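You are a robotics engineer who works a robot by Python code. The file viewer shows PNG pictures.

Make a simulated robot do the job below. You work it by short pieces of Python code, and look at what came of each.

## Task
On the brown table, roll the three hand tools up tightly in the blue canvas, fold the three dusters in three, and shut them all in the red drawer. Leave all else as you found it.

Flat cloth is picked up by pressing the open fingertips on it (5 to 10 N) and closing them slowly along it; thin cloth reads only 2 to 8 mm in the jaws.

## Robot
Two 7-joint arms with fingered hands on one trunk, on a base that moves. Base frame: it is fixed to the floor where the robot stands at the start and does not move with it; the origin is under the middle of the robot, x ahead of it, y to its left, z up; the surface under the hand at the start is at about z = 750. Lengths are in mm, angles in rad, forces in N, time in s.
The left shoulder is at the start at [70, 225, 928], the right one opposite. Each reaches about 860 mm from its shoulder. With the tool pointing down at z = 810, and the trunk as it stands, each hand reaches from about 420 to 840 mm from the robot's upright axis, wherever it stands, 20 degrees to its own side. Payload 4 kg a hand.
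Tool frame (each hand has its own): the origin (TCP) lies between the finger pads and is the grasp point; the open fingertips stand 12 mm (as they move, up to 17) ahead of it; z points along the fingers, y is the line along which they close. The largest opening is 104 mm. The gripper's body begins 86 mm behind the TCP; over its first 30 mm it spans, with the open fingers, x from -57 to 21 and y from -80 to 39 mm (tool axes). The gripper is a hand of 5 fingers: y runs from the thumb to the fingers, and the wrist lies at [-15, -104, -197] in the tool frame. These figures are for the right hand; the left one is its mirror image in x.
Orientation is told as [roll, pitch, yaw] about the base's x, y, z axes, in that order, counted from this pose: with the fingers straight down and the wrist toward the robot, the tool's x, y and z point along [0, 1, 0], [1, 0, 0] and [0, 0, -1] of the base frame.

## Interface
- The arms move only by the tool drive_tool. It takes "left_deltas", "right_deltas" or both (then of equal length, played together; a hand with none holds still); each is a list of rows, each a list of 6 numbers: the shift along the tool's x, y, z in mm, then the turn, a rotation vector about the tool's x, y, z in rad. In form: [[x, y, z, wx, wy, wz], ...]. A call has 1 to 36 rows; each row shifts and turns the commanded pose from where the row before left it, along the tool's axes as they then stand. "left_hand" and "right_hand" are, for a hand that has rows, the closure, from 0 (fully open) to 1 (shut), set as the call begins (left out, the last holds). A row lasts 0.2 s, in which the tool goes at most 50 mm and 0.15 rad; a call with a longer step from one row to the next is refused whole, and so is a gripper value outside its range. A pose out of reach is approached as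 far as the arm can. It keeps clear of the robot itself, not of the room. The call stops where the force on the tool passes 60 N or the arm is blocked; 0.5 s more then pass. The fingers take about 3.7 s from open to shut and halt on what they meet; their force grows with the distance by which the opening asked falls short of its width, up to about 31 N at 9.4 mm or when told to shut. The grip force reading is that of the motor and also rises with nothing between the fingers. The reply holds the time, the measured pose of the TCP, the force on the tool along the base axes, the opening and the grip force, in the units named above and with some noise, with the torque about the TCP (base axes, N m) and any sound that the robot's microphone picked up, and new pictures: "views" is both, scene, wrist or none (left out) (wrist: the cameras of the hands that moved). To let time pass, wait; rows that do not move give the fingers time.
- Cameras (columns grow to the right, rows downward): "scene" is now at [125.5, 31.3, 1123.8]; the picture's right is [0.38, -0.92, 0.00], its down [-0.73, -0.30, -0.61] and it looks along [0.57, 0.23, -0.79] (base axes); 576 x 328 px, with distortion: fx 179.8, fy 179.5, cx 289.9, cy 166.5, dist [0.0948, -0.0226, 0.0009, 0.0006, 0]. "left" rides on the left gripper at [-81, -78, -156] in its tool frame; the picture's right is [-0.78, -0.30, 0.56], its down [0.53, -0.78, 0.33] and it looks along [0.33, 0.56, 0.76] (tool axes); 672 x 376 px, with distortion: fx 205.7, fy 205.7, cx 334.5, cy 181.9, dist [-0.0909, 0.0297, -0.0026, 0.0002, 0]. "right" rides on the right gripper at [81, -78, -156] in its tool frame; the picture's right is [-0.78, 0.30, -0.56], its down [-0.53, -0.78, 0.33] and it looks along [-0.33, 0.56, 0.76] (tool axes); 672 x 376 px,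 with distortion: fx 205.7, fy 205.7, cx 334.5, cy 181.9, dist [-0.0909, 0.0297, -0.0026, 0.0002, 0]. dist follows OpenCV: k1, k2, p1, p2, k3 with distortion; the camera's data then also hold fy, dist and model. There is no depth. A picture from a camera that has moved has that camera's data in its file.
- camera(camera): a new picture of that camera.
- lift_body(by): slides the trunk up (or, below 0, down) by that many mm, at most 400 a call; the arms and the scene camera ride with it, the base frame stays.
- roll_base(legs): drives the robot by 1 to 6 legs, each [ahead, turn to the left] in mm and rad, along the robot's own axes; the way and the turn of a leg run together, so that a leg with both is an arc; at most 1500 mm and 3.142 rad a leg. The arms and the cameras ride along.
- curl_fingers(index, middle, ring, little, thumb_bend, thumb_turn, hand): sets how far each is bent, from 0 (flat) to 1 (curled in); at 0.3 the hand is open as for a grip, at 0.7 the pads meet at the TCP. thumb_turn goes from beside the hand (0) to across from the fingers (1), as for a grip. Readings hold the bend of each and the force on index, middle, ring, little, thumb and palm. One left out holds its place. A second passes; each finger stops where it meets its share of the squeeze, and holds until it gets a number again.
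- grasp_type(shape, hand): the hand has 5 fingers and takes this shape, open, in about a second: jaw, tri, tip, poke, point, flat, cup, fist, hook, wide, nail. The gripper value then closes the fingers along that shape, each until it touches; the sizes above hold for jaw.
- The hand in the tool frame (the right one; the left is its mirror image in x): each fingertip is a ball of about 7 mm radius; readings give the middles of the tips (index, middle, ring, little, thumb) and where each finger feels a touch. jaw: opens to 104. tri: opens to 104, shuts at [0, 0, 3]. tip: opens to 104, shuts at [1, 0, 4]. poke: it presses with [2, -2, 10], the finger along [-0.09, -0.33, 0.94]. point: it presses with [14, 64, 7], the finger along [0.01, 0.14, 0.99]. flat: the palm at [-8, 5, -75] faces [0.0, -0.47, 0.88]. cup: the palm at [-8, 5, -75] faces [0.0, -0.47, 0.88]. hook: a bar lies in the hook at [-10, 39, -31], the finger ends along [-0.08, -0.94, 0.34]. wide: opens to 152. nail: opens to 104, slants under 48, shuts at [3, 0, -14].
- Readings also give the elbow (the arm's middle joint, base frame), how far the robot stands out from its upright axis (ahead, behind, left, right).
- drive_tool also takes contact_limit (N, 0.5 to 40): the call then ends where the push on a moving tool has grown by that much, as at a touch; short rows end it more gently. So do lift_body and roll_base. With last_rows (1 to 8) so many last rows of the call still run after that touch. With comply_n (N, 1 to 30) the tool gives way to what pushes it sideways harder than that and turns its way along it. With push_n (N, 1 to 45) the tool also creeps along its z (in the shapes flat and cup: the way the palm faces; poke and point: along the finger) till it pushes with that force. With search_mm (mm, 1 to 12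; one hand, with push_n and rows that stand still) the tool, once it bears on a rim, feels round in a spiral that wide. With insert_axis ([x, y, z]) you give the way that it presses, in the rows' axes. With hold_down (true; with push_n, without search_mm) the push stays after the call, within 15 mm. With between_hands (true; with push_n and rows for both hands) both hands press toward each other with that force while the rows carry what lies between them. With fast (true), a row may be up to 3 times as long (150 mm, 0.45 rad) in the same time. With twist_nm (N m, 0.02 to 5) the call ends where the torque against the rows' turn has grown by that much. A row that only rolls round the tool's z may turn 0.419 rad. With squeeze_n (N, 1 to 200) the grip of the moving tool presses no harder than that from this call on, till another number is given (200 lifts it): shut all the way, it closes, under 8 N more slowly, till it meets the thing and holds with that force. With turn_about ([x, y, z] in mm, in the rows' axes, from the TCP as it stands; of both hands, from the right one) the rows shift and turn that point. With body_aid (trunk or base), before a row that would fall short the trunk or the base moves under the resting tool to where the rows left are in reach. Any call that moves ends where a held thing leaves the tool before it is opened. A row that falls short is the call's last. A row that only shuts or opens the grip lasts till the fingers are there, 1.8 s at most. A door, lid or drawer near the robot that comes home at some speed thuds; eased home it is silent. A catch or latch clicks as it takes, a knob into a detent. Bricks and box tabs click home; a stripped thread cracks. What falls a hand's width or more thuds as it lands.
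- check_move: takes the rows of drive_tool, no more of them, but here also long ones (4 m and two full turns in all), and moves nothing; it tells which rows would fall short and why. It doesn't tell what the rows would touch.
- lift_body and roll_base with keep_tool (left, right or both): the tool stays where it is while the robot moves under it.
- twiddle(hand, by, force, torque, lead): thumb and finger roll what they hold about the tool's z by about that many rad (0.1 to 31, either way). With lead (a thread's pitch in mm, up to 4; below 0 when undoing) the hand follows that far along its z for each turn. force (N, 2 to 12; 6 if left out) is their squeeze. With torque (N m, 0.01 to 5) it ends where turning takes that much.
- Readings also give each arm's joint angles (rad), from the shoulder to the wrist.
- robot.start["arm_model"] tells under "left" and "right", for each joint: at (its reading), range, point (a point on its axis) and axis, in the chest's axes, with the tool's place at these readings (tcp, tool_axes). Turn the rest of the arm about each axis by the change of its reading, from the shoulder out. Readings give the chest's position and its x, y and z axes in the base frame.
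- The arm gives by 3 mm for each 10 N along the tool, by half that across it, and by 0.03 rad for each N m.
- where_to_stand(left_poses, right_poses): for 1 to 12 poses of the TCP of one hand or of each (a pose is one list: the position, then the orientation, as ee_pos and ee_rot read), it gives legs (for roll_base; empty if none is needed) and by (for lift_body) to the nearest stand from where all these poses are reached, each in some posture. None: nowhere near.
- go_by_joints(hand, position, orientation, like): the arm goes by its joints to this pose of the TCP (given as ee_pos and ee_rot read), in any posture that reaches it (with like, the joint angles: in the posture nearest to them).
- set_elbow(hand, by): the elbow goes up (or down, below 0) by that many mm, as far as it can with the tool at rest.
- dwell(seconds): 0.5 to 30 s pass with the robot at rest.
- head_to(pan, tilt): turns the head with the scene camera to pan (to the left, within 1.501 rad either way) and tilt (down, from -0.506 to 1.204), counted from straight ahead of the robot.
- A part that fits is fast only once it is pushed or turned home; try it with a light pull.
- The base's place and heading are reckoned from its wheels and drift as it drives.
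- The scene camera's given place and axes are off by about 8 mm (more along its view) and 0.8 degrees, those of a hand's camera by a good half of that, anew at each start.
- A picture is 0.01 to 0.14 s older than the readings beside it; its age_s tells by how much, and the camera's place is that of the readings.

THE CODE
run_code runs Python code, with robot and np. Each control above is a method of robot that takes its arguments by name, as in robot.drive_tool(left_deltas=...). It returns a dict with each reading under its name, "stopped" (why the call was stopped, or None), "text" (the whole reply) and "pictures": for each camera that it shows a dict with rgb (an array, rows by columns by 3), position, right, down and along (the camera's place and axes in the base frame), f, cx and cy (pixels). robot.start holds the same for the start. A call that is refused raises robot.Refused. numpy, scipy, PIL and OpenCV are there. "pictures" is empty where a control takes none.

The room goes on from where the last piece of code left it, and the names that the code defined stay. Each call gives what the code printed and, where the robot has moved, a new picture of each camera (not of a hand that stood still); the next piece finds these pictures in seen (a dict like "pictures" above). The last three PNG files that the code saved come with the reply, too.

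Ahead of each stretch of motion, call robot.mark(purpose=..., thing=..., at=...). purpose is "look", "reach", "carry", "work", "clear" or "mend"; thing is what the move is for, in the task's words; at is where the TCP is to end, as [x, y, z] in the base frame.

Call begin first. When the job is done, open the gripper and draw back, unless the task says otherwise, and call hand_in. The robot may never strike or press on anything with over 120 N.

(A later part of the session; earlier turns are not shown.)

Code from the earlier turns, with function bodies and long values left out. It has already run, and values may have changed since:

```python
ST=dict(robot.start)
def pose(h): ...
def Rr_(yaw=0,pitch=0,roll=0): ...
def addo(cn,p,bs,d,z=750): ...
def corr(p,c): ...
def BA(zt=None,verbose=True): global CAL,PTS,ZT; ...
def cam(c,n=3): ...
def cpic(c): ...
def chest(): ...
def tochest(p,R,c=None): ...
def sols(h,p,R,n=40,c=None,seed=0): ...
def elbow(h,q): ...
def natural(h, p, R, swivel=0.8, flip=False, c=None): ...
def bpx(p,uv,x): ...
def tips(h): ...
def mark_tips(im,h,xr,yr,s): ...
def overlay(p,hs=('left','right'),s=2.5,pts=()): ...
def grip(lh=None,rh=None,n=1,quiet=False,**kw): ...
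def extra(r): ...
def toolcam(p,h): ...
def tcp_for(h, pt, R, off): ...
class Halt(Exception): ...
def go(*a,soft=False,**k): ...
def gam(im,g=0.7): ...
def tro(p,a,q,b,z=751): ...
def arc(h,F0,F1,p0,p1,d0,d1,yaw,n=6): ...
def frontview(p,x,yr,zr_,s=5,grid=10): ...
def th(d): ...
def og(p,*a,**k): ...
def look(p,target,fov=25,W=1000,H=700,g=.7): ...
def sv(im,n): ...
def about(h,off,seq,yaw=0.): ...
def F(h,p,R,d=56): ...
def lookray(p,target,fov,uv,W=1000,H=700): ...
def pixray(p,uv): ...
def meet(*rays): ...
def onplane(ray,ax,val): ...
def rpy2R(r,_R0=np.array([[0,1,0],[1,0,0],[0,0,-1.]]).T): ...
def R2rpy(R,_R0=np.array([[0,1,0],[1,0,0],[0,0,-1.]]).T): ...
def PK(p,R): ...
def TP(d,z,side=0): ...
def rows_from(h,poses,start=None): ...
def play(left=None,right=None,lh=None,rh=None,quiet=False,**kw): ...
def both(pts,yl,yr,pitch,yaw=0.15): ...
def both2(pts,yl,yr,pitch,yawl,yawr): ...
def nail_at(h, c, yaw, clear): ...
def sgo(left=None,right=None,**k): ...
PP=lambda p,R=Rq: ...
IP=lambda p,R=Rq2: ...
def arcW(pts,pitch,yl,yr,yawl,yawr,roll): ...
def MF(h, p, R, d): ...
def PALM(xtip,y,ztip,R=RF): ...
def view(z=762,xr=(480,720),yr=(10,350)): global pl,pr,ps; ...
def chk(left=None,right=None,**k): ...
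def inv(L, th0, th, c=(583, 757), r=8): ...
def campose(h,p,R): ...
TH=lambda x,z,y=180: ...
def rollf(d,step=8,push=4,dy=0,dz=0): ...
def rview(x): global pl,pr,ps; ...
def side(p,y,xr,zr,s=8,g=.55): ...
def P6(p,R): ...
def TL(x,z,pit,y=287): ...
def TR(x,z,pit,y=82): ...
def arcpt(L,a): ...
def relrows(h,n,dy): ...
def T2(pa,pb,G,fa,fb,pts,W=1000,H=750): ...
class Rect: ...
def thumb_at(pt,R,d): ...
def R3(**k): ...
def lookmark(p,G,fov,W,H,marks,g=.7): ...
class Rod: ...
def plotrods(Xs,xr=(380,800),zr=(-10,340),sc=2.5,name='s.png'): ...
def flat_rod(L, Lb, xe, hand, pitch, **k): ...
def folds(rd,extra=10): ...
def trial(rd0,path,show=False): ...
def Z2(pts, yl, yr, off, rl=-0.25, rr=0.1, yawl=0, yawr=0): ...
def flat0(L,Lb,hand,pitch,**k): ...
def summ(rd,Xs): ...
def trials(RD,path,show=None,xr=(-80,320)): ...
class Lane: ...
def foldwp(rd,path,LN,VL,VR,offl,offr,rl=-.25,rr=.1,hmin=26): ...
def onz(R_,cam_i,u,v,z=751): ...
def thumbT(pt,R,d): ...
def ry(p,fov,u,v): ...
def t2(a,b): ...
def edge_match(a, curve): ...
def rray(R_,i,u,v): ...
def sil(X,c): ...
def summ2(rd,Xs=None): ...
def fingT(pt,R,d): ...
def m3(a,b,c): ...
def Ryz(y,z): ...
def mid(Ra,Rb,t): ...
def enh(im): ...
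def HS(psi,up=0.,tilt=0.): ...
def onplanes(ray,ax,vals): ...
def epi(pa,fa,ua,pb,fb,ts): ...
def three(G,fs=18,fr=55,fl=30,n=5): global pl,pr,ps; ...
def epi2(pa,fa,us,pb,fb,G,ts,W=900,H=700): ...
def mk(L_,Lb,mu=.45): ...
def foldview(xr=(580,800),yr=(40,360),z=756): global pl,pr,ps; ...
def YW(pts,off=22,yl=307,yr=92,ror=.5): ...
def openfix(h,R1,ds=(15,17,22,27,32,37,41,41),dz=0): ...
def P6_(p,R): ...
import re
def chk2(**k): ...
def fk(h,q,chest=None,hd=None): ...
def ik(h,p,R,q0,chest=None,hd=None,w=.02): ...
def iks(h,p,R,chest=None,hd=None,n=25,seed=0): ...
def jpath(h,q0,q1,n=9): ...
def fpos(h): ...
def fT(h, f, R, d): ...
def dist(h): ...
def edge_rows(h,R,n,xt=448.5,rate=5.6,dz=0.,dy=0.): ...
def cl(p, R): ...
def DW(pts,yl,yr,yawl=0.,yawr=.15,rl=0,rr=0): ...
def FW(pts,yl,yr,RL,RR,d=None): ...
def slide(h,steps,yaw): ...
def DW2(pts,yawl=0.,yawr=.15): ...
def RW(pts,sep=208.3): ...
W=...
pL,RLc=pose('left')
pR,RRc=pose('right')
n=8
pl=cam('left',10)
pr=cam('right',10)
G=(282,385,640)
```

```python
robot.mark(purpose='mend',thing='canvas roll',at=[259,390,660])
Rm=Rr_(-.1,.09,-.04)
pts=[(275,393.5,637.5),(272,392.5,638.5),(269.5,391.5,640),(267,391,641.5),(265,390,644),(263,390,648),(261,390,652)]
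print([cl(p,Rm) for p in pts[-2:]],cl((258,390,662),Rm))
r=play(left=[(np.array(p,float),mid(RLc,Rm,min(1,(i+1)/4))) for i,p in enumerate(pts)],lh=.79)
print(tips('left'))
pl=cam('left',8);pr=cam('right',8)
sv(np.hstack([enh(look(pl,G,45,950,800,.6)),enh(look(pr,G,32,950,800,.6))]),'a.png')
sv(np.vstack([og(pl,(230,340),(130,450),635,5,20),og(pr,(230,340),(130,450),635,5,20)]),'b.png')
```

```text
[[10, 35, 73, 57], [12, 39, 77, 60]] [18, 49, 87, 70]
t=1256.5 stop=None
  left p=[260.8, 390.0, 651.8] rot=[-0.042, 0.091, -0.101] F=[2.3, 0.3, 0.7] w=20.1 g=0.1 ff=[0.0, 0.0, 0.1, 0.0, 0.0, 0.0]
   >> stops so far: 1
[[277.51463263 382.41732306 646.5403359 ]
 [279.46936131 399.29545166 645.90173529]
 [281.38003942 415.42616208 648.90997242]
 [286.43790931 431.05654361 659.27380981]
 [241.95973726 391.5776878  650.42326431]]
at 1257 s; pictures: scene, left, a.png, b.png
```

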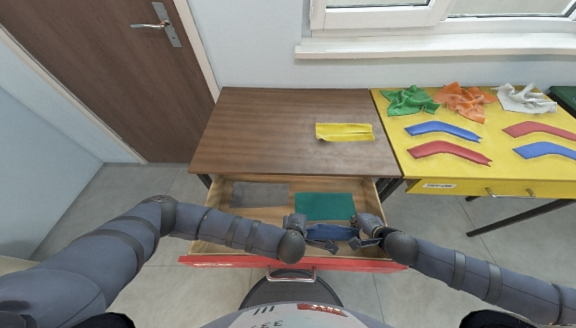

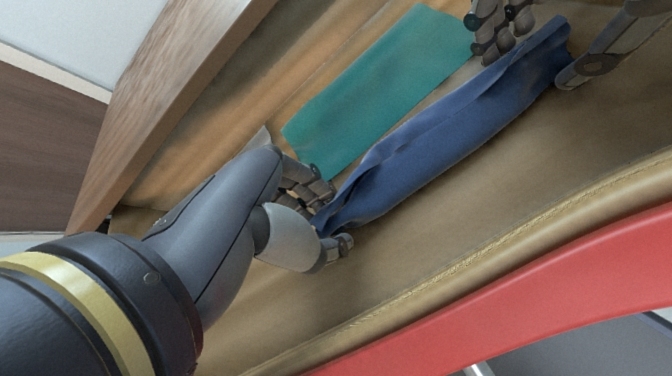

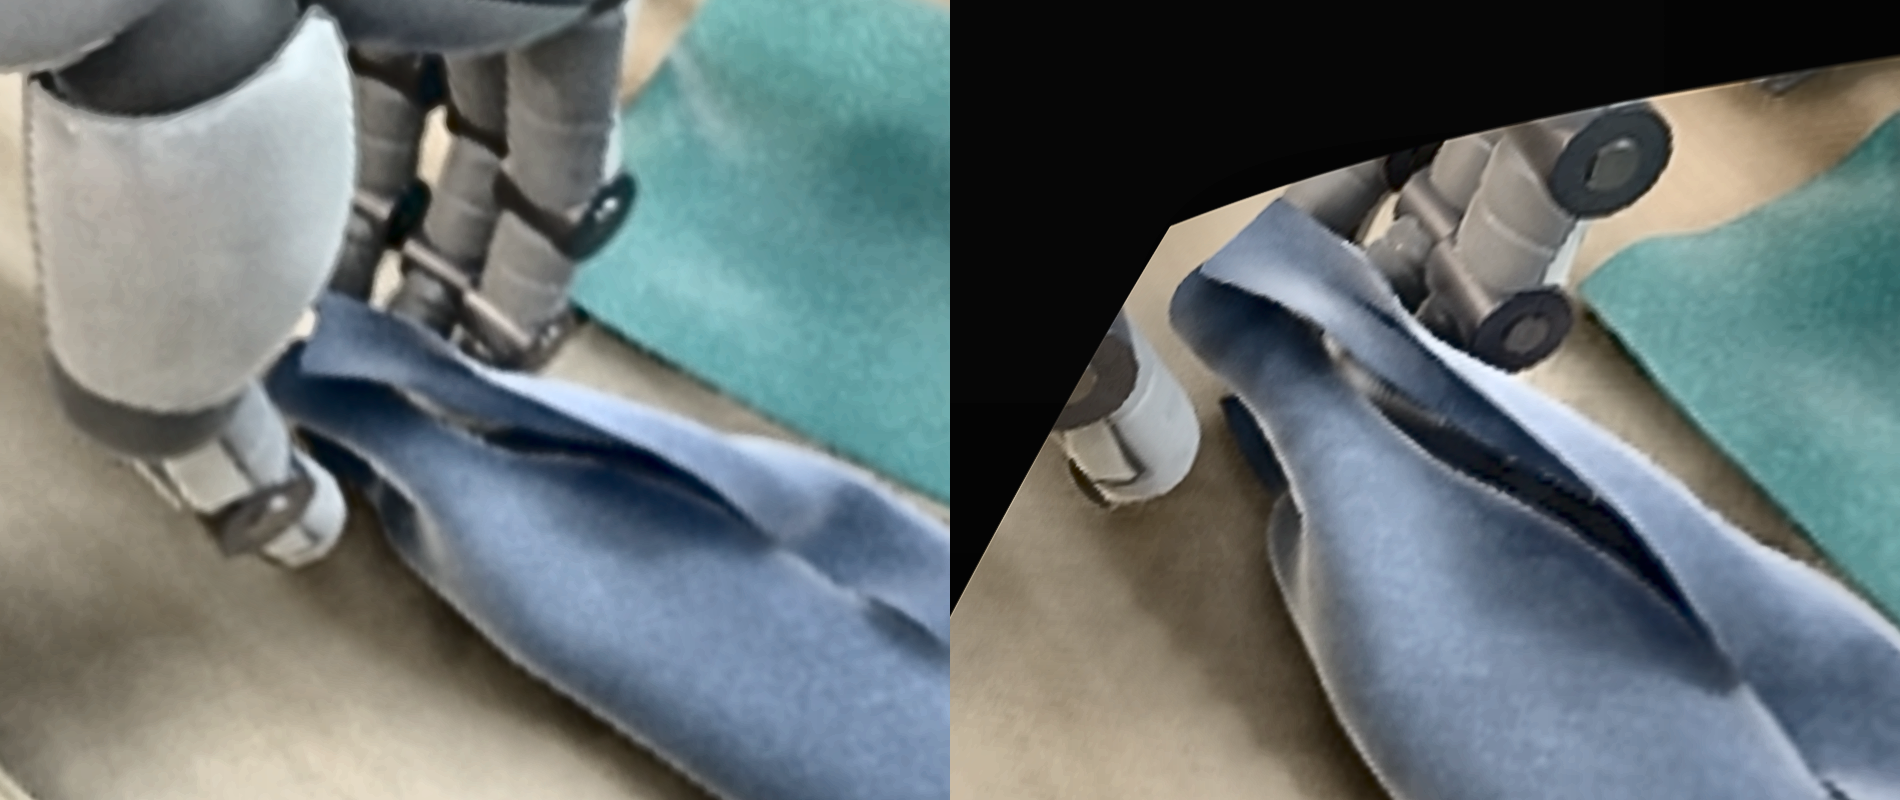

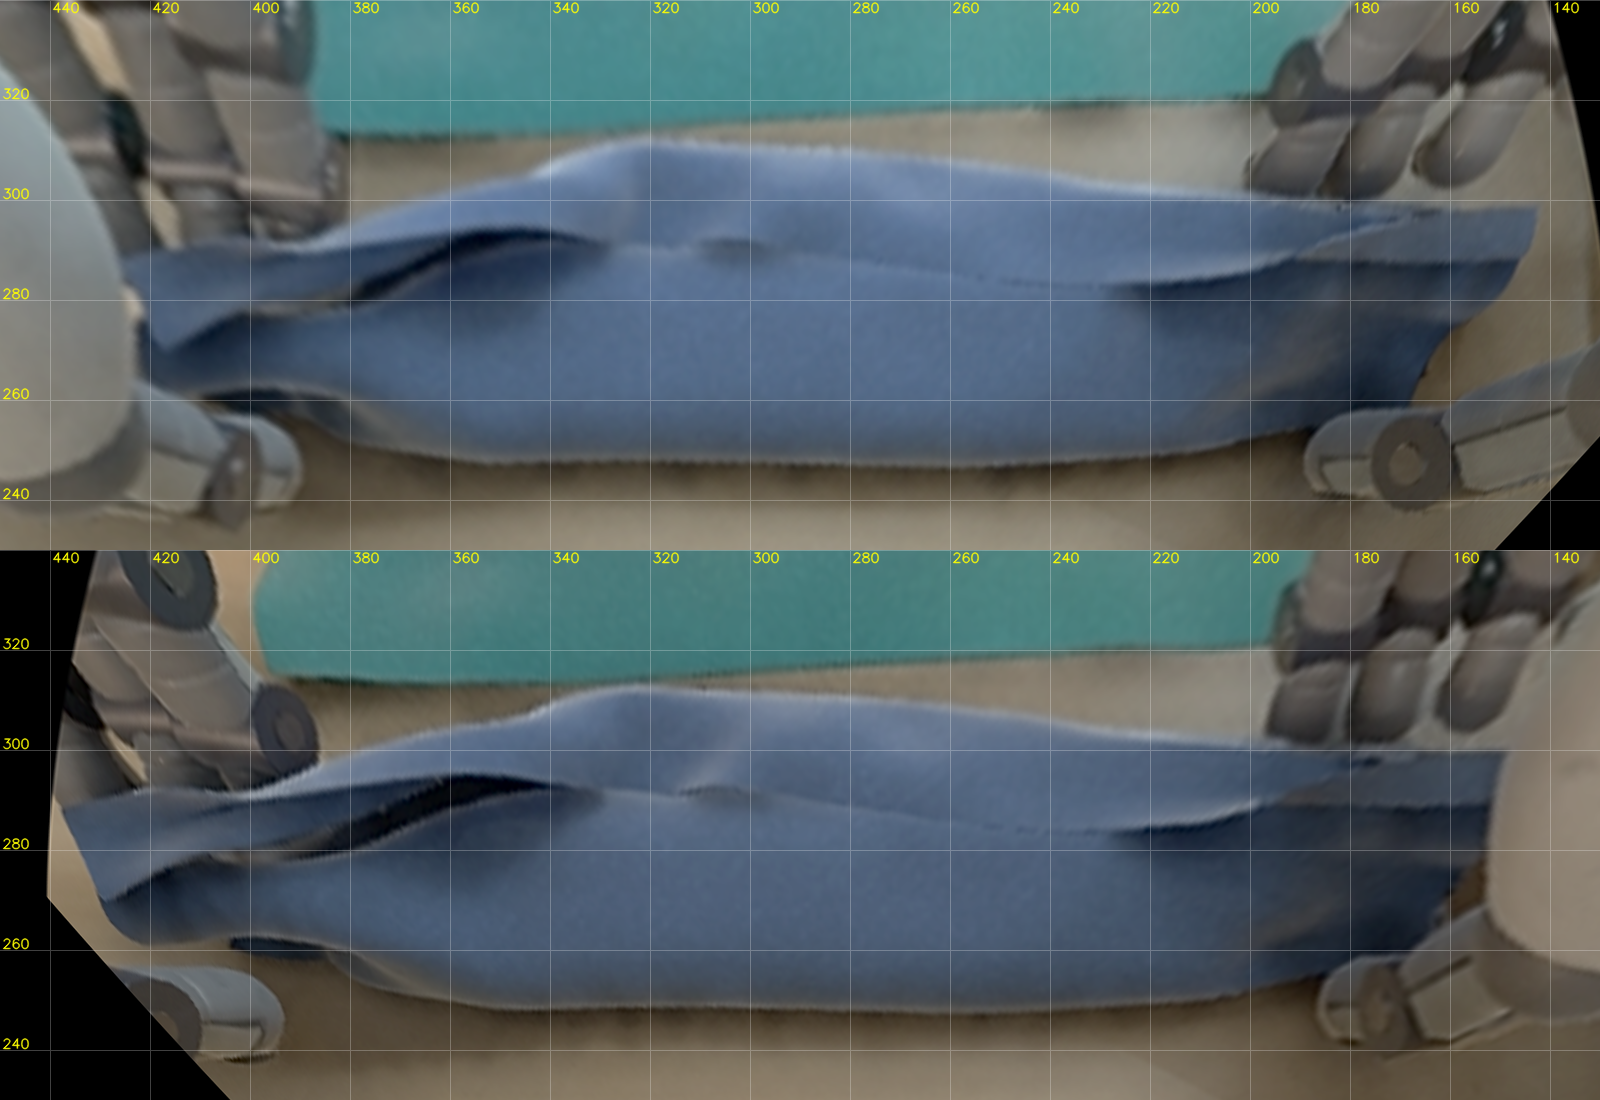

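```python
robot.mark(purpose='clear',thing='canvas roll',at=[420,110,815])
Lw=[(np.array(p,float),Rm) for p in [(259,390,657),(257,389.5,663),(256,389,670),(257,388,678)]]
Rw=[(np.array(p,float),Rr_(.08,.07,.04)) for p in [(277,182,646),(277,182,660),(278,182,680),(282,182,705)]]
Rw+=[(np.array(p,float),Rr_(.08+.07*t,.07-.04*t,.04*(1-t))) for p,t in [((294,180,738),.1),((315,170,770),.3),((345,152,795),.55),((380,130,810),.8),((410,115,815),1)]]
Lw+=[Lw[-1]]*5
print(robot.check_move(left_deltas=rows_from('left',Lw),right_deltas=rows_from('right',Rw))['text'].split('\n')[0])
r=play(left=Lw,right=Rw)
pl=cam('left',8);pr=cam('right',8);ps=cam('scene',8)
sv(np.vstack([og(pl,(230,340),(130,450),633,5,20),og(pr,(230,340),(130,450),633,5,20),og(ps,(230,340),(130,450),633,5,20)]),'b.png')
print(pl['position'],pr['position'],ps['position'])
```

```text
every row is in reach
t=1258.9 stop=None
  left p=[256.7, 388.0, 678.4] rot=[-0.042, 0.091, -0.101] F=[0.1, 0.0, 0.1] w=20.1 g=0.1 ff=[0.0, 0.1, 0.0, 0.1, 0.1, 0.0]
  right p=[409.9, 114.7, 815.6] rot=[0.002, 0.03, 0.152] F=[-2.5, -1.4, -0.4] w=44.0 g=0.0 ff=[0.0, 0.1, 0.1, 0.1, 0.0, 0.0]
   >> stops so far: 1
[189.48272729 319.625558   843.58128975] [321.05816808 188.14349544 977.78685226] [  77.68760644  418.19931739 1326.54412064]
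at 1259 s; pictures: scene, right, left, b.png
```

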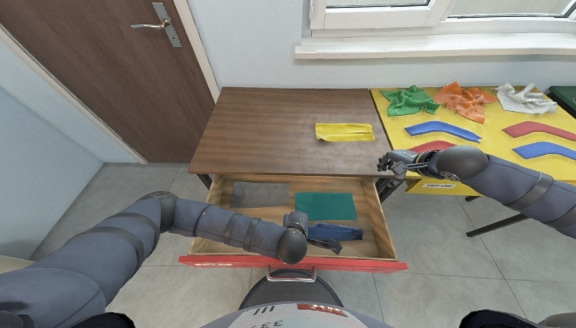

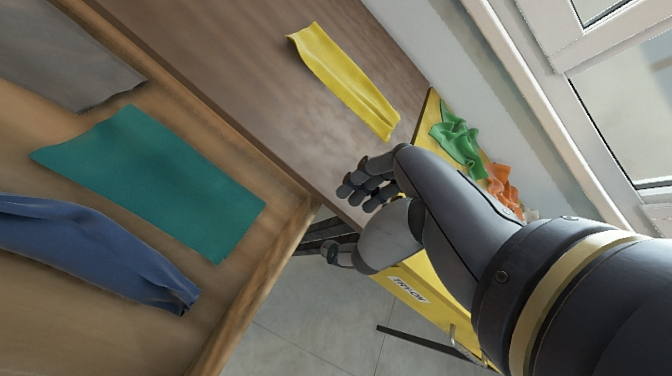

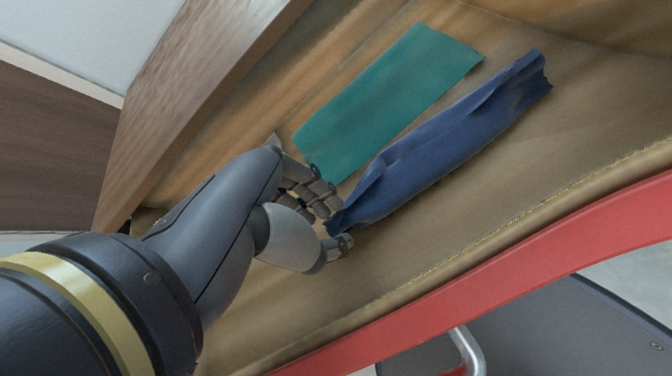

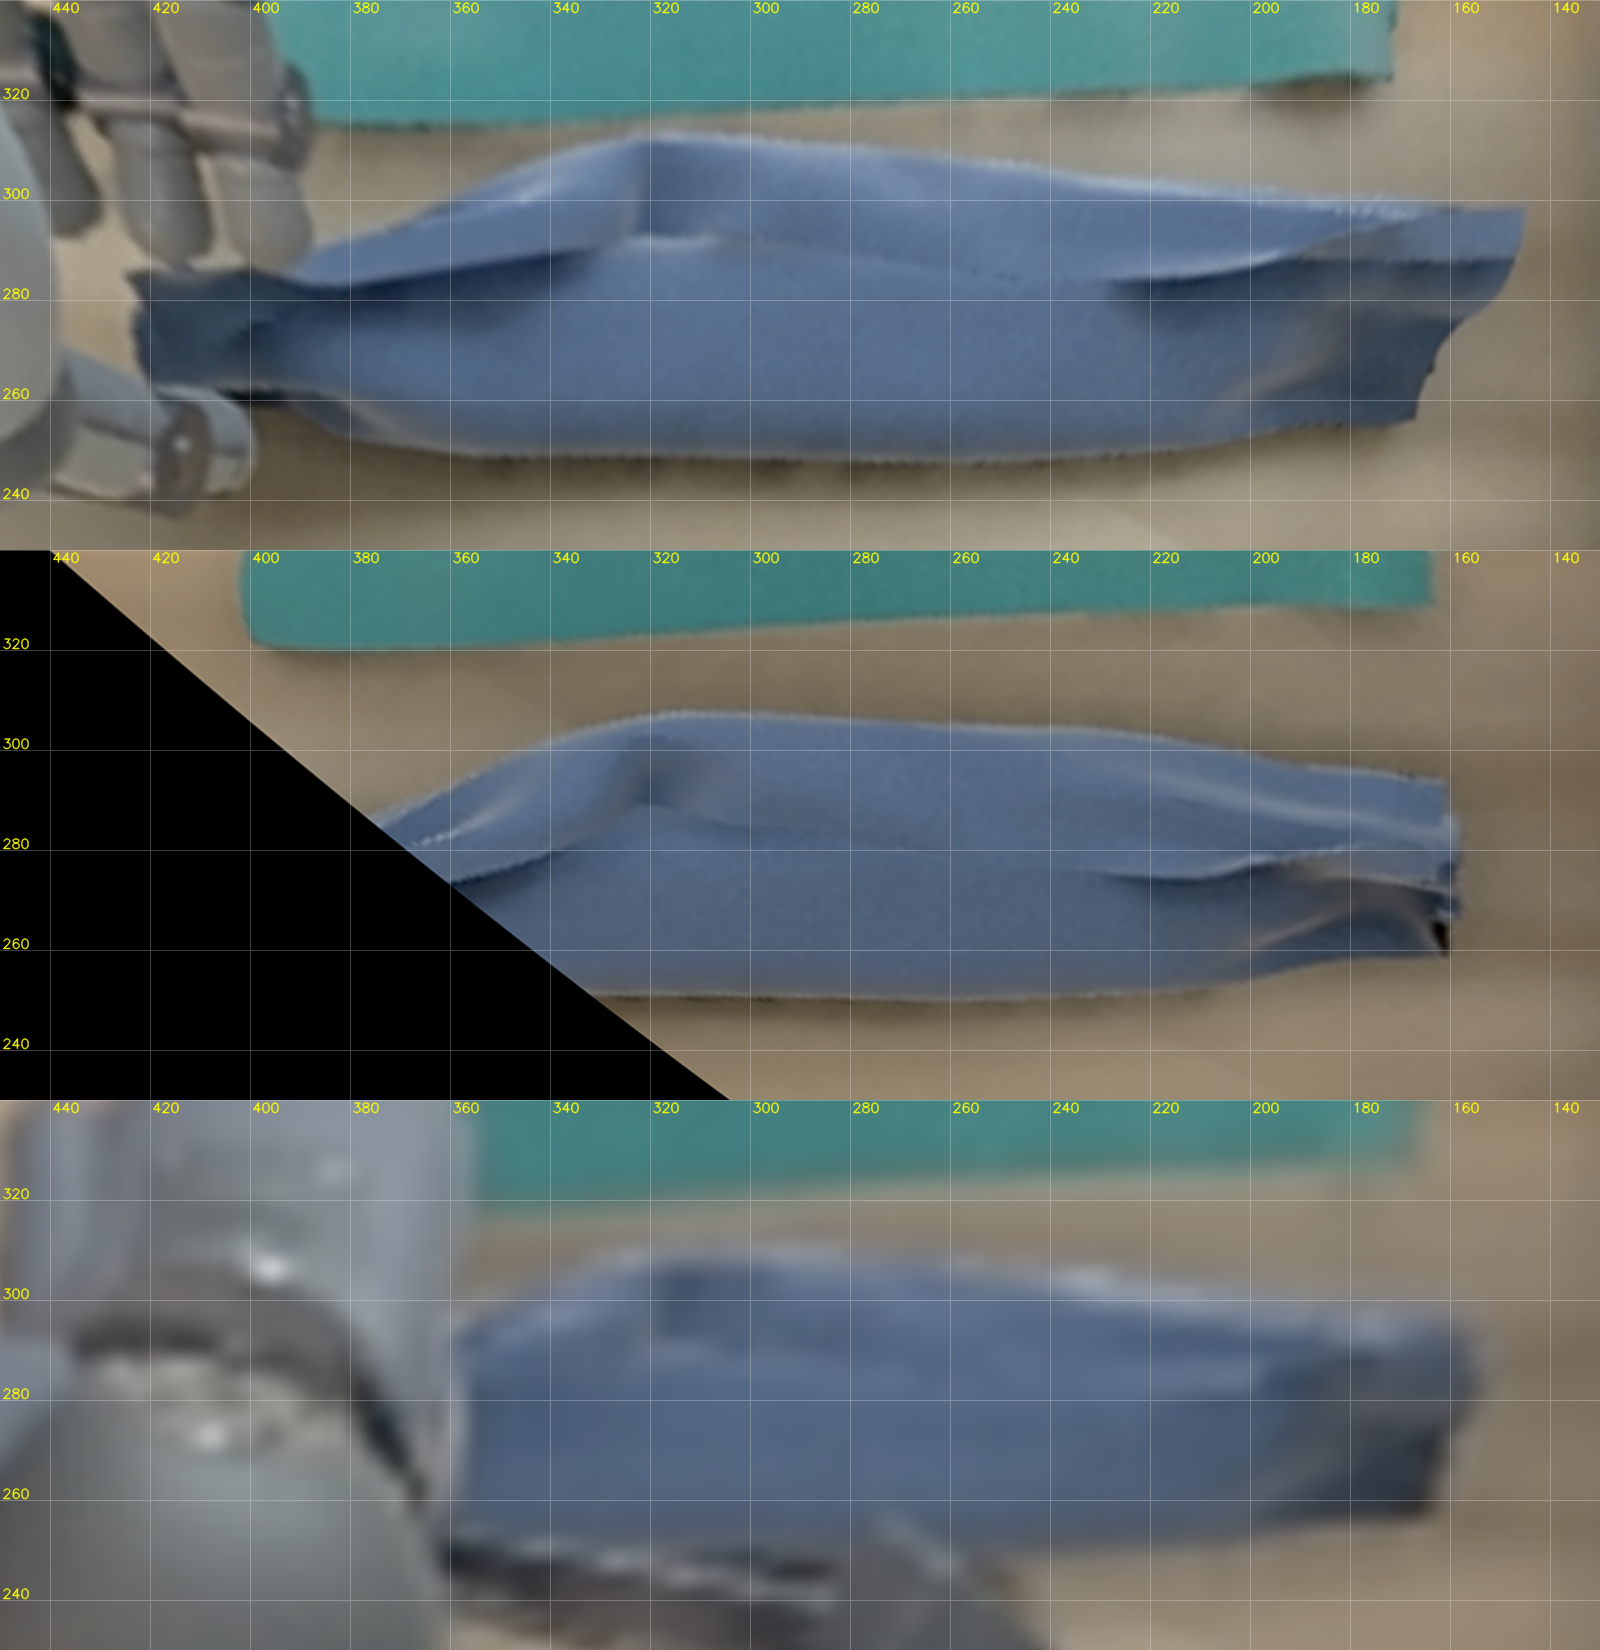

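```python
robot.mark(purpose='mend',thing='canvas roll',at=[278,298,640])
Rs=Rr_(0,.09,-.03)
pts=[(260,382,682),(266,366,685),(272,345,685),(276,322,682),(278,305,676),(278.5,299,668),(278.5,298,659),(278.5,298,651),(278.5,298,645),(278.5,298,640.5)]
Lw=[(np.array(p,float),mid(Rm,Rs,min(1,(i+1)/5))) for i,p in enumerate(pts)]
print(robot.check_move(left_deltas=rows_from('left',Lw))['text'].split('\n')[0])
r=play(left=Lw,lh=.39)
print(tips('left'),ST['left_elbow'])
pl=cam('left',8);pr=cam('right',8)
G=(280,290,640)
sv(np.hstack([enh(look(pl,G,60,950,800,.6)),enh(look(pr,G,32,950,800,.6))]),'a.png')
```

```text
every row is in reach
t=1261.3 stop=None
  left p=[279.0, 297.6, 639.5] rot=[-0.03, 0.089, 0.0] F=[1.3, -1.1, 0.8] w=64.8 g=0.0 ff=[0.1, 0.0, 0.0, 0.1, 0.0, 0.0]
   >> stops so far: 1
[[317.01713186 291.48571735 632.37446613]
 [317.86824646 308.47806792 631.78656655]
 [317.69076738 325.66036    634.29800839]
 [320.26318919 341.43137382 646.24906563]
 [238.24759723 297.6279658  640.72510675]] [225.0, 624.0, 894.0]
at 1261 s; pictures: scene, left, a.png
```

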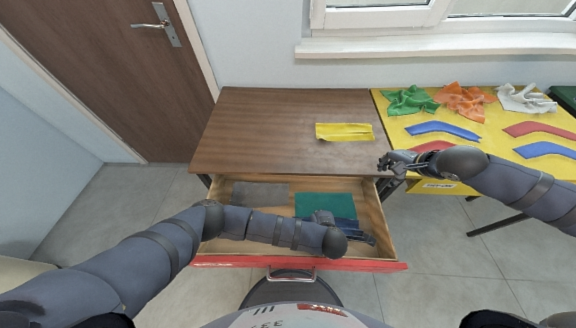

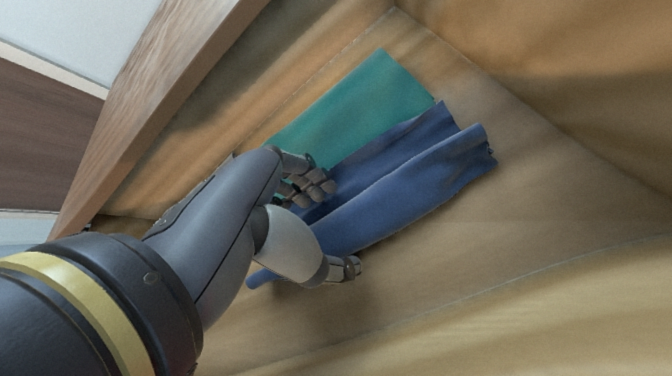

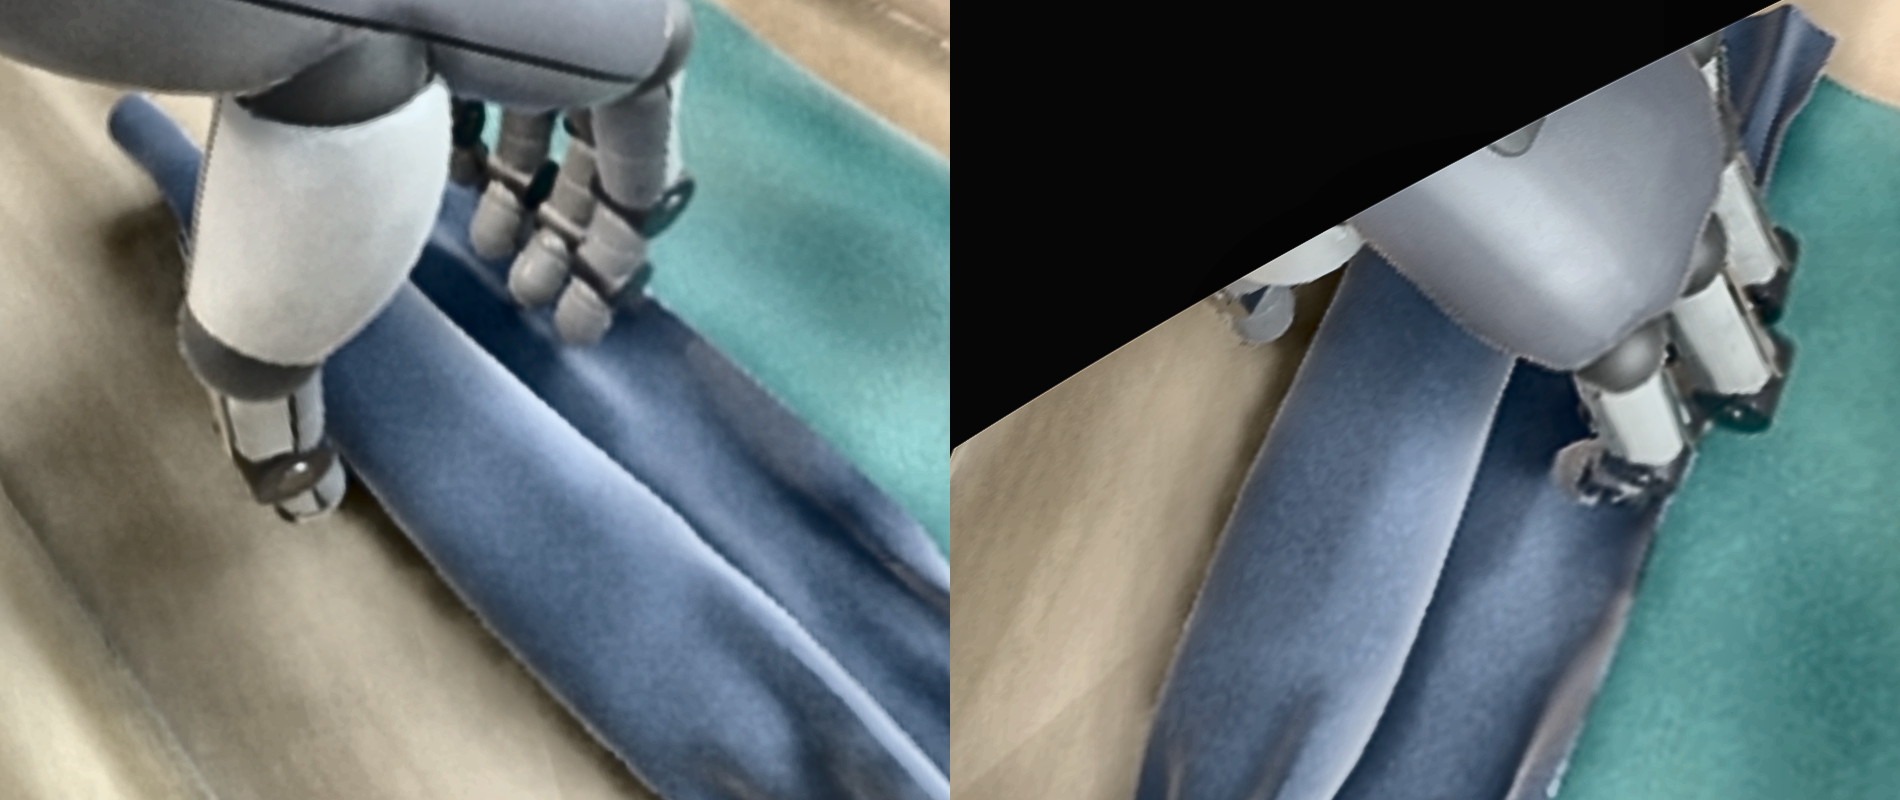

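```python
ps=cam('scene',8)
sv(np.vstack([og(pl,(225,365),(130,450),626,4.5,20),og(pr,(225,365),(130,450),626,4.5,20)]),'b.png')
import linecache
fn=DW2.__code__.co_filename;print(fn, go.__code__.co_filename)
mine=[k for k in linecache.cache if k[:5]==fn[:5]]
print(len(mine),mine[:3],mine[-3:])
```

```text
code395 code25
111 ['code3', 'code30', 'code31'] ['code397', 'code398', 'code399']
at 1261 s; pictures: b.png
```

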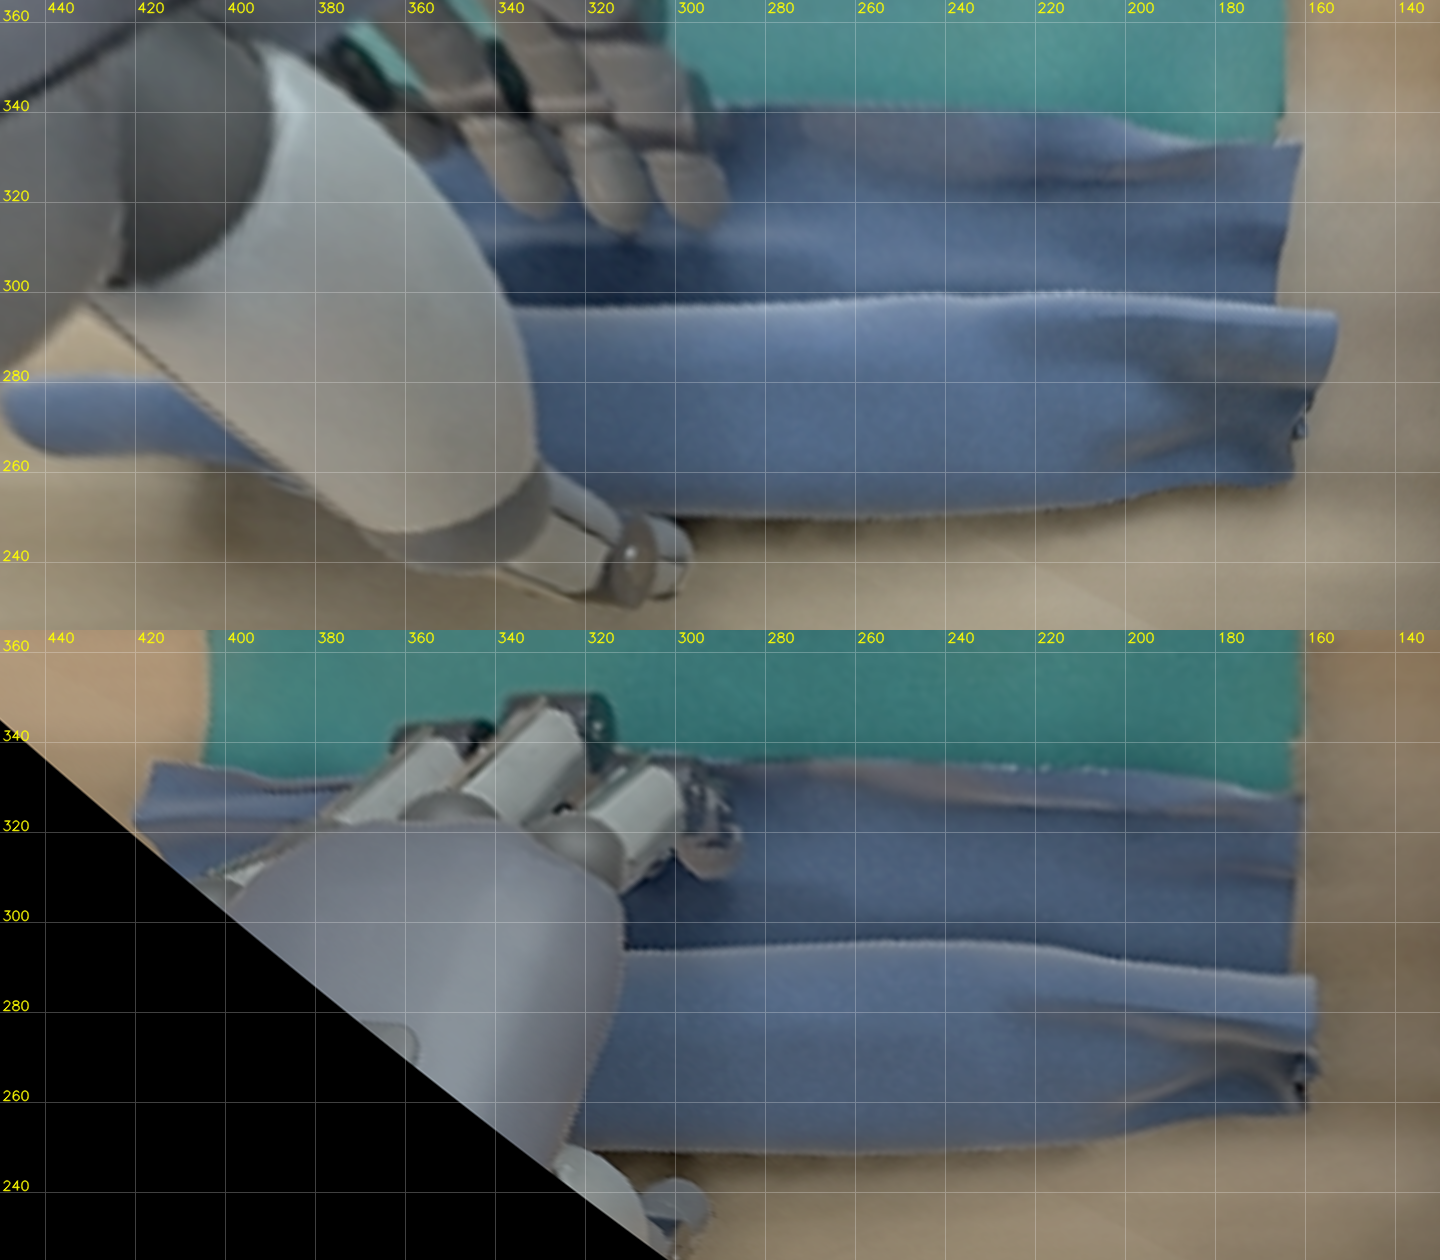

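```python
out=[]
for i in range(1,400):
    e=linecache.cache.get('code%d'%i)
    if not e: continue
    s=''.join(e[2])
    m=re.findall(r"mark\(purpose=['\"](\w+)['\"],\s*thing=['\"]([^'\"]+)",s)
    if m and any(('canvas' in t or 'roll' in t or 'tool' in t) for _,t in m): out.append('%d:%s'%(i,'|'.join(a+' '+b[:22] for a,b in m)))
print('\n'.join(out))
```

```text
9:reach hand tools (wooden and
15:reach hand tools (wooden and
16:carry hand tools (wooden and
18:carry wooden hand tool|mend steel hand tool
19:clear wooden hand tool|reach hand tools (white and 
21:reach hand tools (white and 
22:carry hand tools (white and 
24:clear steel hand tool|carry white hand tool
26:clear white hand tool|reach blue canvas
27:reach blue canvas
29:mend hand tools
31:reach blue canvas
33:work blue canvas
35:mend blue canvas
36:work blue canvas
38:reach blue canvas
42:work blue canvas
43:work blue canvas
44:clear blue canvas
45:reach blue canvas with the h
47:work blue canvas with the h
49:mend blue canvas with the h
50:reach blue canvas
51:work blue canvas
53:mend blue canvas
56:work blue canvas
57:clear blue canvas
58:work blue canvas
62:work blue canvas
63:reach canvas roll
64:work canvas roll
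68:work blue canvas roll
69:reach blue canvas roll
72:mend blue canvas roll
73:mend blue canvas flap
74:mend blue canvas flap
75:mend blue canvas flap
77:mend blue canvas flap|clear blue canvas flap
78:reach blue canvas roll
79:reach blue canvas roll
81:work blue canvas roll
82:mend blue canvas roll
83:mend blue canvas flap|clear blue canvas roll
85:mend wooden hand tool in th
87:mend wooden hand tool in th
89:mend blue canvas roll
90:mend wooden hand tool in th
91:clear wooden hand tool in th
92:reach blue canvas roll
93:work blue canvas roll
94:work blue canvas roll
95:mend blue canvas roll
96:mend blue canvas roll
97:clear blue canvas roll
98:reach blue canvas corners
99:reach blue canvas corners
100:mend blue canvas
102:mend blue canvas
104:mend blue canvas
105:mend blue canvas
106:mend blue canvas
108:mend blue canvas
109:clear blue canvas|reach wooden hand tool
110:reach wooden hand tool
111:reach wooden hand tool|carry wooden hand tool
112:clear wooden hand tool
113:reach steel hand tool
114:reach steel hand tool
115:reach steel hand tool
116:carry steel hand tool
117:work steel hand tool
118:clear blue canvas|reach steel hand tool
119:carry steel hand tool
121:work steel hand tool|reach bone hand tool
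123:carry bone hand tool
124:clear bone hand tool|reach blue canvas corners
126:reach blue canvas corners
128:work blue canvas
129:work blue canvas
130:clear blue canvas
132:work blue canvas
134:reach blue canvas roll
136:work blue canvas roll
137:work blue canvas roll
138:clear blue canvas roll
139:look blue canvas roll
140:reach blue canvas roll
141:reach blue canvas far corner
143:work blue canvas
147:work blue canvas
148:work blue canvas
149:work blue canvas
150:work blue canvas
153:reach three hand tools in th
156:work three hand tools in th
157:work three hand tools in th
158:reach blue canvas
159:reach blue canvas
160:work blue canvas
162:reach blue canvas|work blue canvas
163:work blue canvas
164:work blue canvas
166:work blue canvas
168:clear blue canvas
170:clear blue canvas
171:reach blue canvas
172:reach blue canvas
174:work blue canvas
176:work blue canvas
177:reach blue canvas
179:mend blue canvas
180:mend blue canvas
182:mend blue canvas
187:mend blue canvas
188:mend blue canvas
190:mend blue canvas
193:work blue canvas
194:reach blue canvas
197:reach blue canvas
198:work blue canvas
200:clear blue canvas
207:reach blue canvas
208:work blue canvas
209:work blue canvas
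212:reach blue canvas
214:work blue canvas
216:work blue canvas
217:reach blue canvas
218:work blue canvas
221:work blue canvas: wrap the 
222:work blue canvas: wrap the 
223:clear blue canvas roll
at 1261 s; pictures: none, as the robot has not moved
```

```python
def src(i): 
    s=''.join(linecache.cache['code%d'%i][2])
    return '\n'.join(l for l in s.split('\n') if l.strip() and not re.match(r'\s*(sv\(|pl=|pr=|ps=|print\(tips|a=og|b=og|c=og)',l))
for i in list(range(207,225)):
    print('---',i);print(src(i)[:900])
```

```text
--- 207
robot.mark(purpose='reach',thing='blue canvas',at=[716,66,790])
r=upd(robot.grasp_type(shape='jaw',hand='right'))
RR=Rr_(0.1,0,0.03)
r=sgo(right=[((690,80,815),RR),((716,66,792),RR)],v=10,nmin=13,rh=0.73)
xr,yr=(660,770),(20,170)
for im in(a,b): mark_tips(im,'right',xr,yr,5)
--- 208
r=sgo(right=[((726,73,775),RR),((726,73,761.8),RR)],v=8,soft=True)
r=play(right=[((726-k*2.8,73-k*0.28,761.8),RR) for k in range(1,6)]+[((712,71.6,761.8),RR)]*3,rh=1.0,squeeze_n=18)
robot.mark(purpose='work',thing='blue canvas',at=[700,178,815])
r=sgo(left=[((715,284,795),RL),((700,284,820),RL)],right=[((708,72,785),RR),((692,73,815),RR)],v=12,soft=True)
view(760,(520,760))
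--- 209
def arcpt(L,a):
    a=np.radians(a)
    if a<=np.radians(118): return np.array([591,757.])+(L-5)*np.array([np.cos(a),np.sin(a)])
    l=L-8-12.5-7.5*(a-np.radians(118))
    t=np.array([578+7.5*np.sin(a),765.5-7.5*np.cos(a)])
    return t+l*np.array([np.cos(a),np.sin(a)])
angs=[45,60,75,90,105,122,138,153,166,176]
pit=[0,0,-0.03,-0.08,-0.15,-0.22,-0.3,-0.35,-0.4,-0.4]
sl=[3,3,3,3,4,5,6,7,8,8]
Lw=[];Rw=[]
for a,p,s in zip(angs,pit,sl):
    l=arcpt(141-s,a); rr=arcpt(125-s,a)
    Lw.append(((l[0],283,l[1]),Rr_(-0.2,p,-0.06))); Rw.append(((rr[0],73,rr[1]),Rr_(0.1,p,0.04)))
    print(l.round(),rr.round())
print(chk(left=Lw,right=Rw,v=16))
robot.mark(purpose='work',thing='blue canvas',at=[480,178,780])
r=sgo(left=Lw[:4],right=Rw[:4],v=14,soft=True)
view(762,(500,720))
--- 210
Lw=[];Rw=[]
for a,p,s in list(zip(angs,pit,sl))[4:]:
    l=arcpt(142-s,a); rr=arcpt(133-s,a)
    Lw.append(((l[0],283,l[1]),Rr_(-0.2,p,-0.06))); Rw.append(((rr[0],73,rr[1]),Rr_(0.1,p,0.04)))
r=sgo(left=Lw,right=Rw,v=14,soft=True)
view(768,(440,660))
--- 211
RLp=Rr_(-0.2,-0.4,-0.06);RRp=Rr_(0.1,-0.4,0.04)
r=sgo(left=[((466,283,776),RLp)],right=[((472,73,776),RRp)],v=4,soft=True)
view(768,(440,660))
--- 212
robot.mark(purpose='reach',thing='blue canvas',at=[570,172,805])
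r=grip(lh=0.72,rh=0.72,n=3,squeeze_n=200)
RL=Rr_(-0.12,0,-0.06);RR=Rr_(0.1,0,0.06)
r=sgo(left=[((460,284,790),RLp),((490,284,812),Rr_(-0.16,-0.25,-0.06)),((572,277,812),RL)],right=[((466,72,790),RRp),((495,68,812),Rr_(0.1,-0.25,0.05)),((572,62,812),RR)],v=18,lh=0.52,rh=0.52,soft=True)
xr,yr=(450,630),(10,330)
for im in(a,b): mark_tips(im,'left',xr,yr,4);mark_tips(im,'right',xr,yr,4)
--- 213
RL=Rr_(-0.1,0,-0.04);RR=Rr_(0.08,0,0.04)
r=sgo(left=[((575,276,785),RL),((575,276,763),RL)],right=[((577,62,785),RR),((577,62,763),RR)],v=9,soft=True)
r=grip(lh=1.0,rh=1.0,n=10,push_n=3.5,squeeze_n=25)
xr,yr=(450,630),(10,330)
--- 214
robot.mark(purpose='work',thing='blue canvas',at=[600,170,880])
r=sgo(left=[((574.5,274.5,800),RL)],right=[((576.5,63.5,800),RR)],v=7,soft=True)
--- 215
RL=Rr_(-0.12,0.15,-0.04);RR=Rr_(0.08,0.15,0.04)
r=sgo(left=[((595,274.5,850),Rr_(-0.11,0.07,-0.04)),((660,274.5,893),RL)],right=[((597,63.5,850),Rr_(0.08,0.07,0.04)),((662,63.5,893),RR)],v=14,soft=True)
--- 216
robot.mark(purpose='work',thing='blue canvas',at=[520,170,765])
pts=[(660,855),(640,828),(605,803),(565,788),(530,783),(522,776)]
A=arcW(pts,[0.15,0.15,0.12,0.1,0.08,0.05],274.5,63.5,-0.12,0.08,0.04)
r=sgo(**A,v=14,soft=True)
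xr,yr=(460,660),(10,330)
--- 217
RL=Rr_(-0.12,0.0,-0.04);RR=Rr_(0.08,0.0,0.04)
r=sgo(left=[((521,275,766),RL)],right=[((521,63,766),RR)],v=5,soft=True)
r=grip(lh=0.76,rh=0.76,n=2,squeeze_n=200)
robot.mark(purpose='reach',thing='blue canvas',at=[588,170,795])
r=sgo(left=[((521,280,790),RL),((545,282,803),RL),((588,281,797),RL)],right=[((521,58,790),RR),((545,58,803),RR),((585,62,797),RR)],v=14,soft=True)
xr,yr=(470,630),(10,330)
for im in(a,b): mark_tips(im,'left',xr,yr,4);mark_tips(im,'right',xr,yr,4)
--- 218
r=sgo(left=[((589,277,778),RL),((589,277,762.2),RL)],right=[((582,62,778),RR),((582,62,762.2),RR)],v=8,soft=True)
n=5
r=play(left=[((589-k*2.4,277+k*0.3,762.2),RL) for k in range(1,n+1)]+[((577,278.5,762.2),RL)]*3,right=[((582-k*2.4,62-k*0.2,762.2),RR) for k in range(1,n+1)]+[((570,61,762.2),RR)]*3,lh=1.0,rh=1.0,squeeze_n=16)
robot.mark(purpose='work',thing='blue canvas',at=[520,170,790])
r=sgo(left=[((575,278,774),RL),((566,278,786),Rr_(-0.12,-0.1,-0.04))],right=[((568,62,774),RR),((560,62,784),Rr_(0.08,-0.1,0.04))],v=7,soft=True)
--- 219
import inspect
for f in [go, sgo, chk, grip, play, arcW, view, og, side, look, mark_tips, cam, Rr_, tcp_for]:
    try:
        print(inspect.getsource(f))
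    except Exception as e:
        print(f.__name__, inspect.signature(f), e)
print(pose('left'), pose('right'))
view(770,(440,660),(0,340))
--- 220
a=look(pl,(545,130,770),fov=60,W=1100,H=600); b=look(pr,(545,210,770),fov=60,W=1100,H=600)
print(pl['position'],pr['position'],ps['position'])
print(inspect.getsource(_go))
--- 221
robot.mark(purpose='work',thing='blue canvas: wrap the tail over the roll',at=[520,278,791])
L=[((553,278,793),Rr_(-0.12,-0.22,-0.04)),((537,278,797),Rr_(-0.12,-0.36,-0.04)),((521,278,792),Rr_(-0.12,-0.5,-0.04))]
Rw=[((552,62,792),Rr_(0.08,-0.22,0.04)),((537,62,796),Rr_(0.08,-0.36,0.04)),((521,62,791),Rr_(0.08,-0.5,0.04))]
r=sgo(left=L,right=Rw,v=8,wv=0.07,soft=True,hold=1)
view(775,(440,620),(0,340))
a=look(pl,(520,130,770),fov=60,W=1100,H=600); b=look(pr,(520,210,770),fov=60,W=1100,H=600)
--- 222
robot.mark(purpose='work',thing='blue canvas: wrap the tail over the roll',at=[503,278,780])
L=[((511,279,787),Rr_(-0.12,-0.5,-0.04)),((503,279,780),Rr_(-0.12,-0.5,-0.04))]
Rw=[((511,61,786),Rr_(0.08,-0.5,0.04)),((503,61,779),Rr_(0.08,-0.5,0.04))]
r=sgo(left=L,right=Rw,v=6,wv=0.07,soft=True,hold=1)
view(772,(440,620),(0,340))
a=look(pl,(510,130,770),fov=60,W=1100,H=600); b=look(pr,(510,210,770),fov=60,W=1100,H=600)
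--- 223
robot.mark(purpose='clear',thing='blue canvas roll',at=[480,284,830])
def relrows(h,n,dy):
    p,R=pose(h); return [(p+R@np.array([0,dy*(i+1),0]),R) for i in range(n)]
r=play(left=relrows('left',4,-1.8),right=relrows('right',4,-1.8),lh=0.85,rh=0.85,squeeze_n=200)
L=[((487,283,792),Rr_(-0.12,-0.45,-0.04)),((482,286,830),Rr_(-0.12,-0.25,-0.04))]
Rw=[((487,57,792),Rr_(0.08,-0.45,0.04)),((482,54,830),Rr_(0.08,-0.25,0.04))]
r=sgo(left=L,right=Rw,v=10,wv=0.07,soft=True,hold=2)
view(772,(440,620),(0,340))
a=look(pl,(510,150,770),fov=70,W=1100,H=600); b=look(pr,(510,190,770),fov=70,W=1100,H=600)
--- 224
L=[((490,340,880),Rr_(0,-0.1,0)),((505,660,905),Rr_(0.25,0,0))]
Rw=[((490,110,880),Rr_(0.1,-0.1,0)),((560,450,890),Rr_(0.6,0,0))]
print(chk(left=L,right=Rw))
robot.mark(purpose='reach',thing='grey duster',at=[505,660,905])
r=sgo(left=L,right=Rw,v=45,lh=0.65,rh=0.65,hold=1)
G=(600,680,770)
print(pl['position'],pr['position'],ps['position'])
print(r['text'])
at 1261 s; pictures: none, as the robot has not moved
```

```python
robot.mark(purpose='mend',thing='teal duster: make room behind the roll',at=[374,285,635])
R0l=Rr_(0,-.02,-.02);R0r=Rr_(.15,-.02,.02)
W=dict(left=[((279.5,298,660),Rs),((290,308,680),Rs),((325,355,688),Rr_(0,.04,-.02)),((368,378,672),R0l),((374,378,655),R0l),((374,378,640),R0l)],
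       right=[((405,115,812),Rr_(.15,.03,0)),((395,125,802),Rr_(.15,.03,0)),((378,170,765),Rr_(.15,.01,.01)),((373,192,705),R0r),((374,192,660),R0r),((374,192,640),R0r)])
print(chk2(v=18,**W))
r=sgo(**W,v=18,lh=.71,rh=.71)
print(tips('left'),tips('right'))
pl=cam('left',8);pr=cam('right',8)
a=og(pl,(240,510),(130,450),626,3,20);b=og(pr,(240,510),(130,450),626,3,20)
for im in(a,b): mark_tips(im,'left',(240,510),(130,450),3);mark_tips(im,'right',(240,510),(130,450),3)
sv(np.hstack([a,b]),'a.png')
```

```text
15 every row is in reach
t=1264.7 stop=None
  left p=[373.8, 378.3, 640.7] rot=[-0.016, -0.019, -0.002] F=[0.1, 0.5, -0.4] w=28.8 g=0.1 ff=[0.0, 0.0, 0.0, 0.0, 0.0, 0.1]
  right p=[374.0, 191.9, 639.8] rot=[0.024, -0.019, 0.152] F=[-1.5, -1.9, 0.1] w=29.4 g=0.2 ff=[0.0, 0.0, 0.0, 0.1, 0.0, 0.0]
   >> stops so far: 1
[[395.16786073 372.28601053 636.70044269]
 [395.99837058 388.88865769 636.84997766]
 [397.48869709 405.42359645 639.11376369]
 [398.86004688 420.94131694 652.79512877]
 [350.15460748 377.904143   637.55695853]] [[395.11704299 201.09295865 636.56271617]
 [397.09895162 184.31891471 635.54611005]
 [400.52144125 169.35620377 639.90200792]
 [404.48706581 154.02033025 650.55915599]
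 [350.89811393 188.65089189 635.76191177]]
at 1265 s; pictures: scene, right, left, a.png
```

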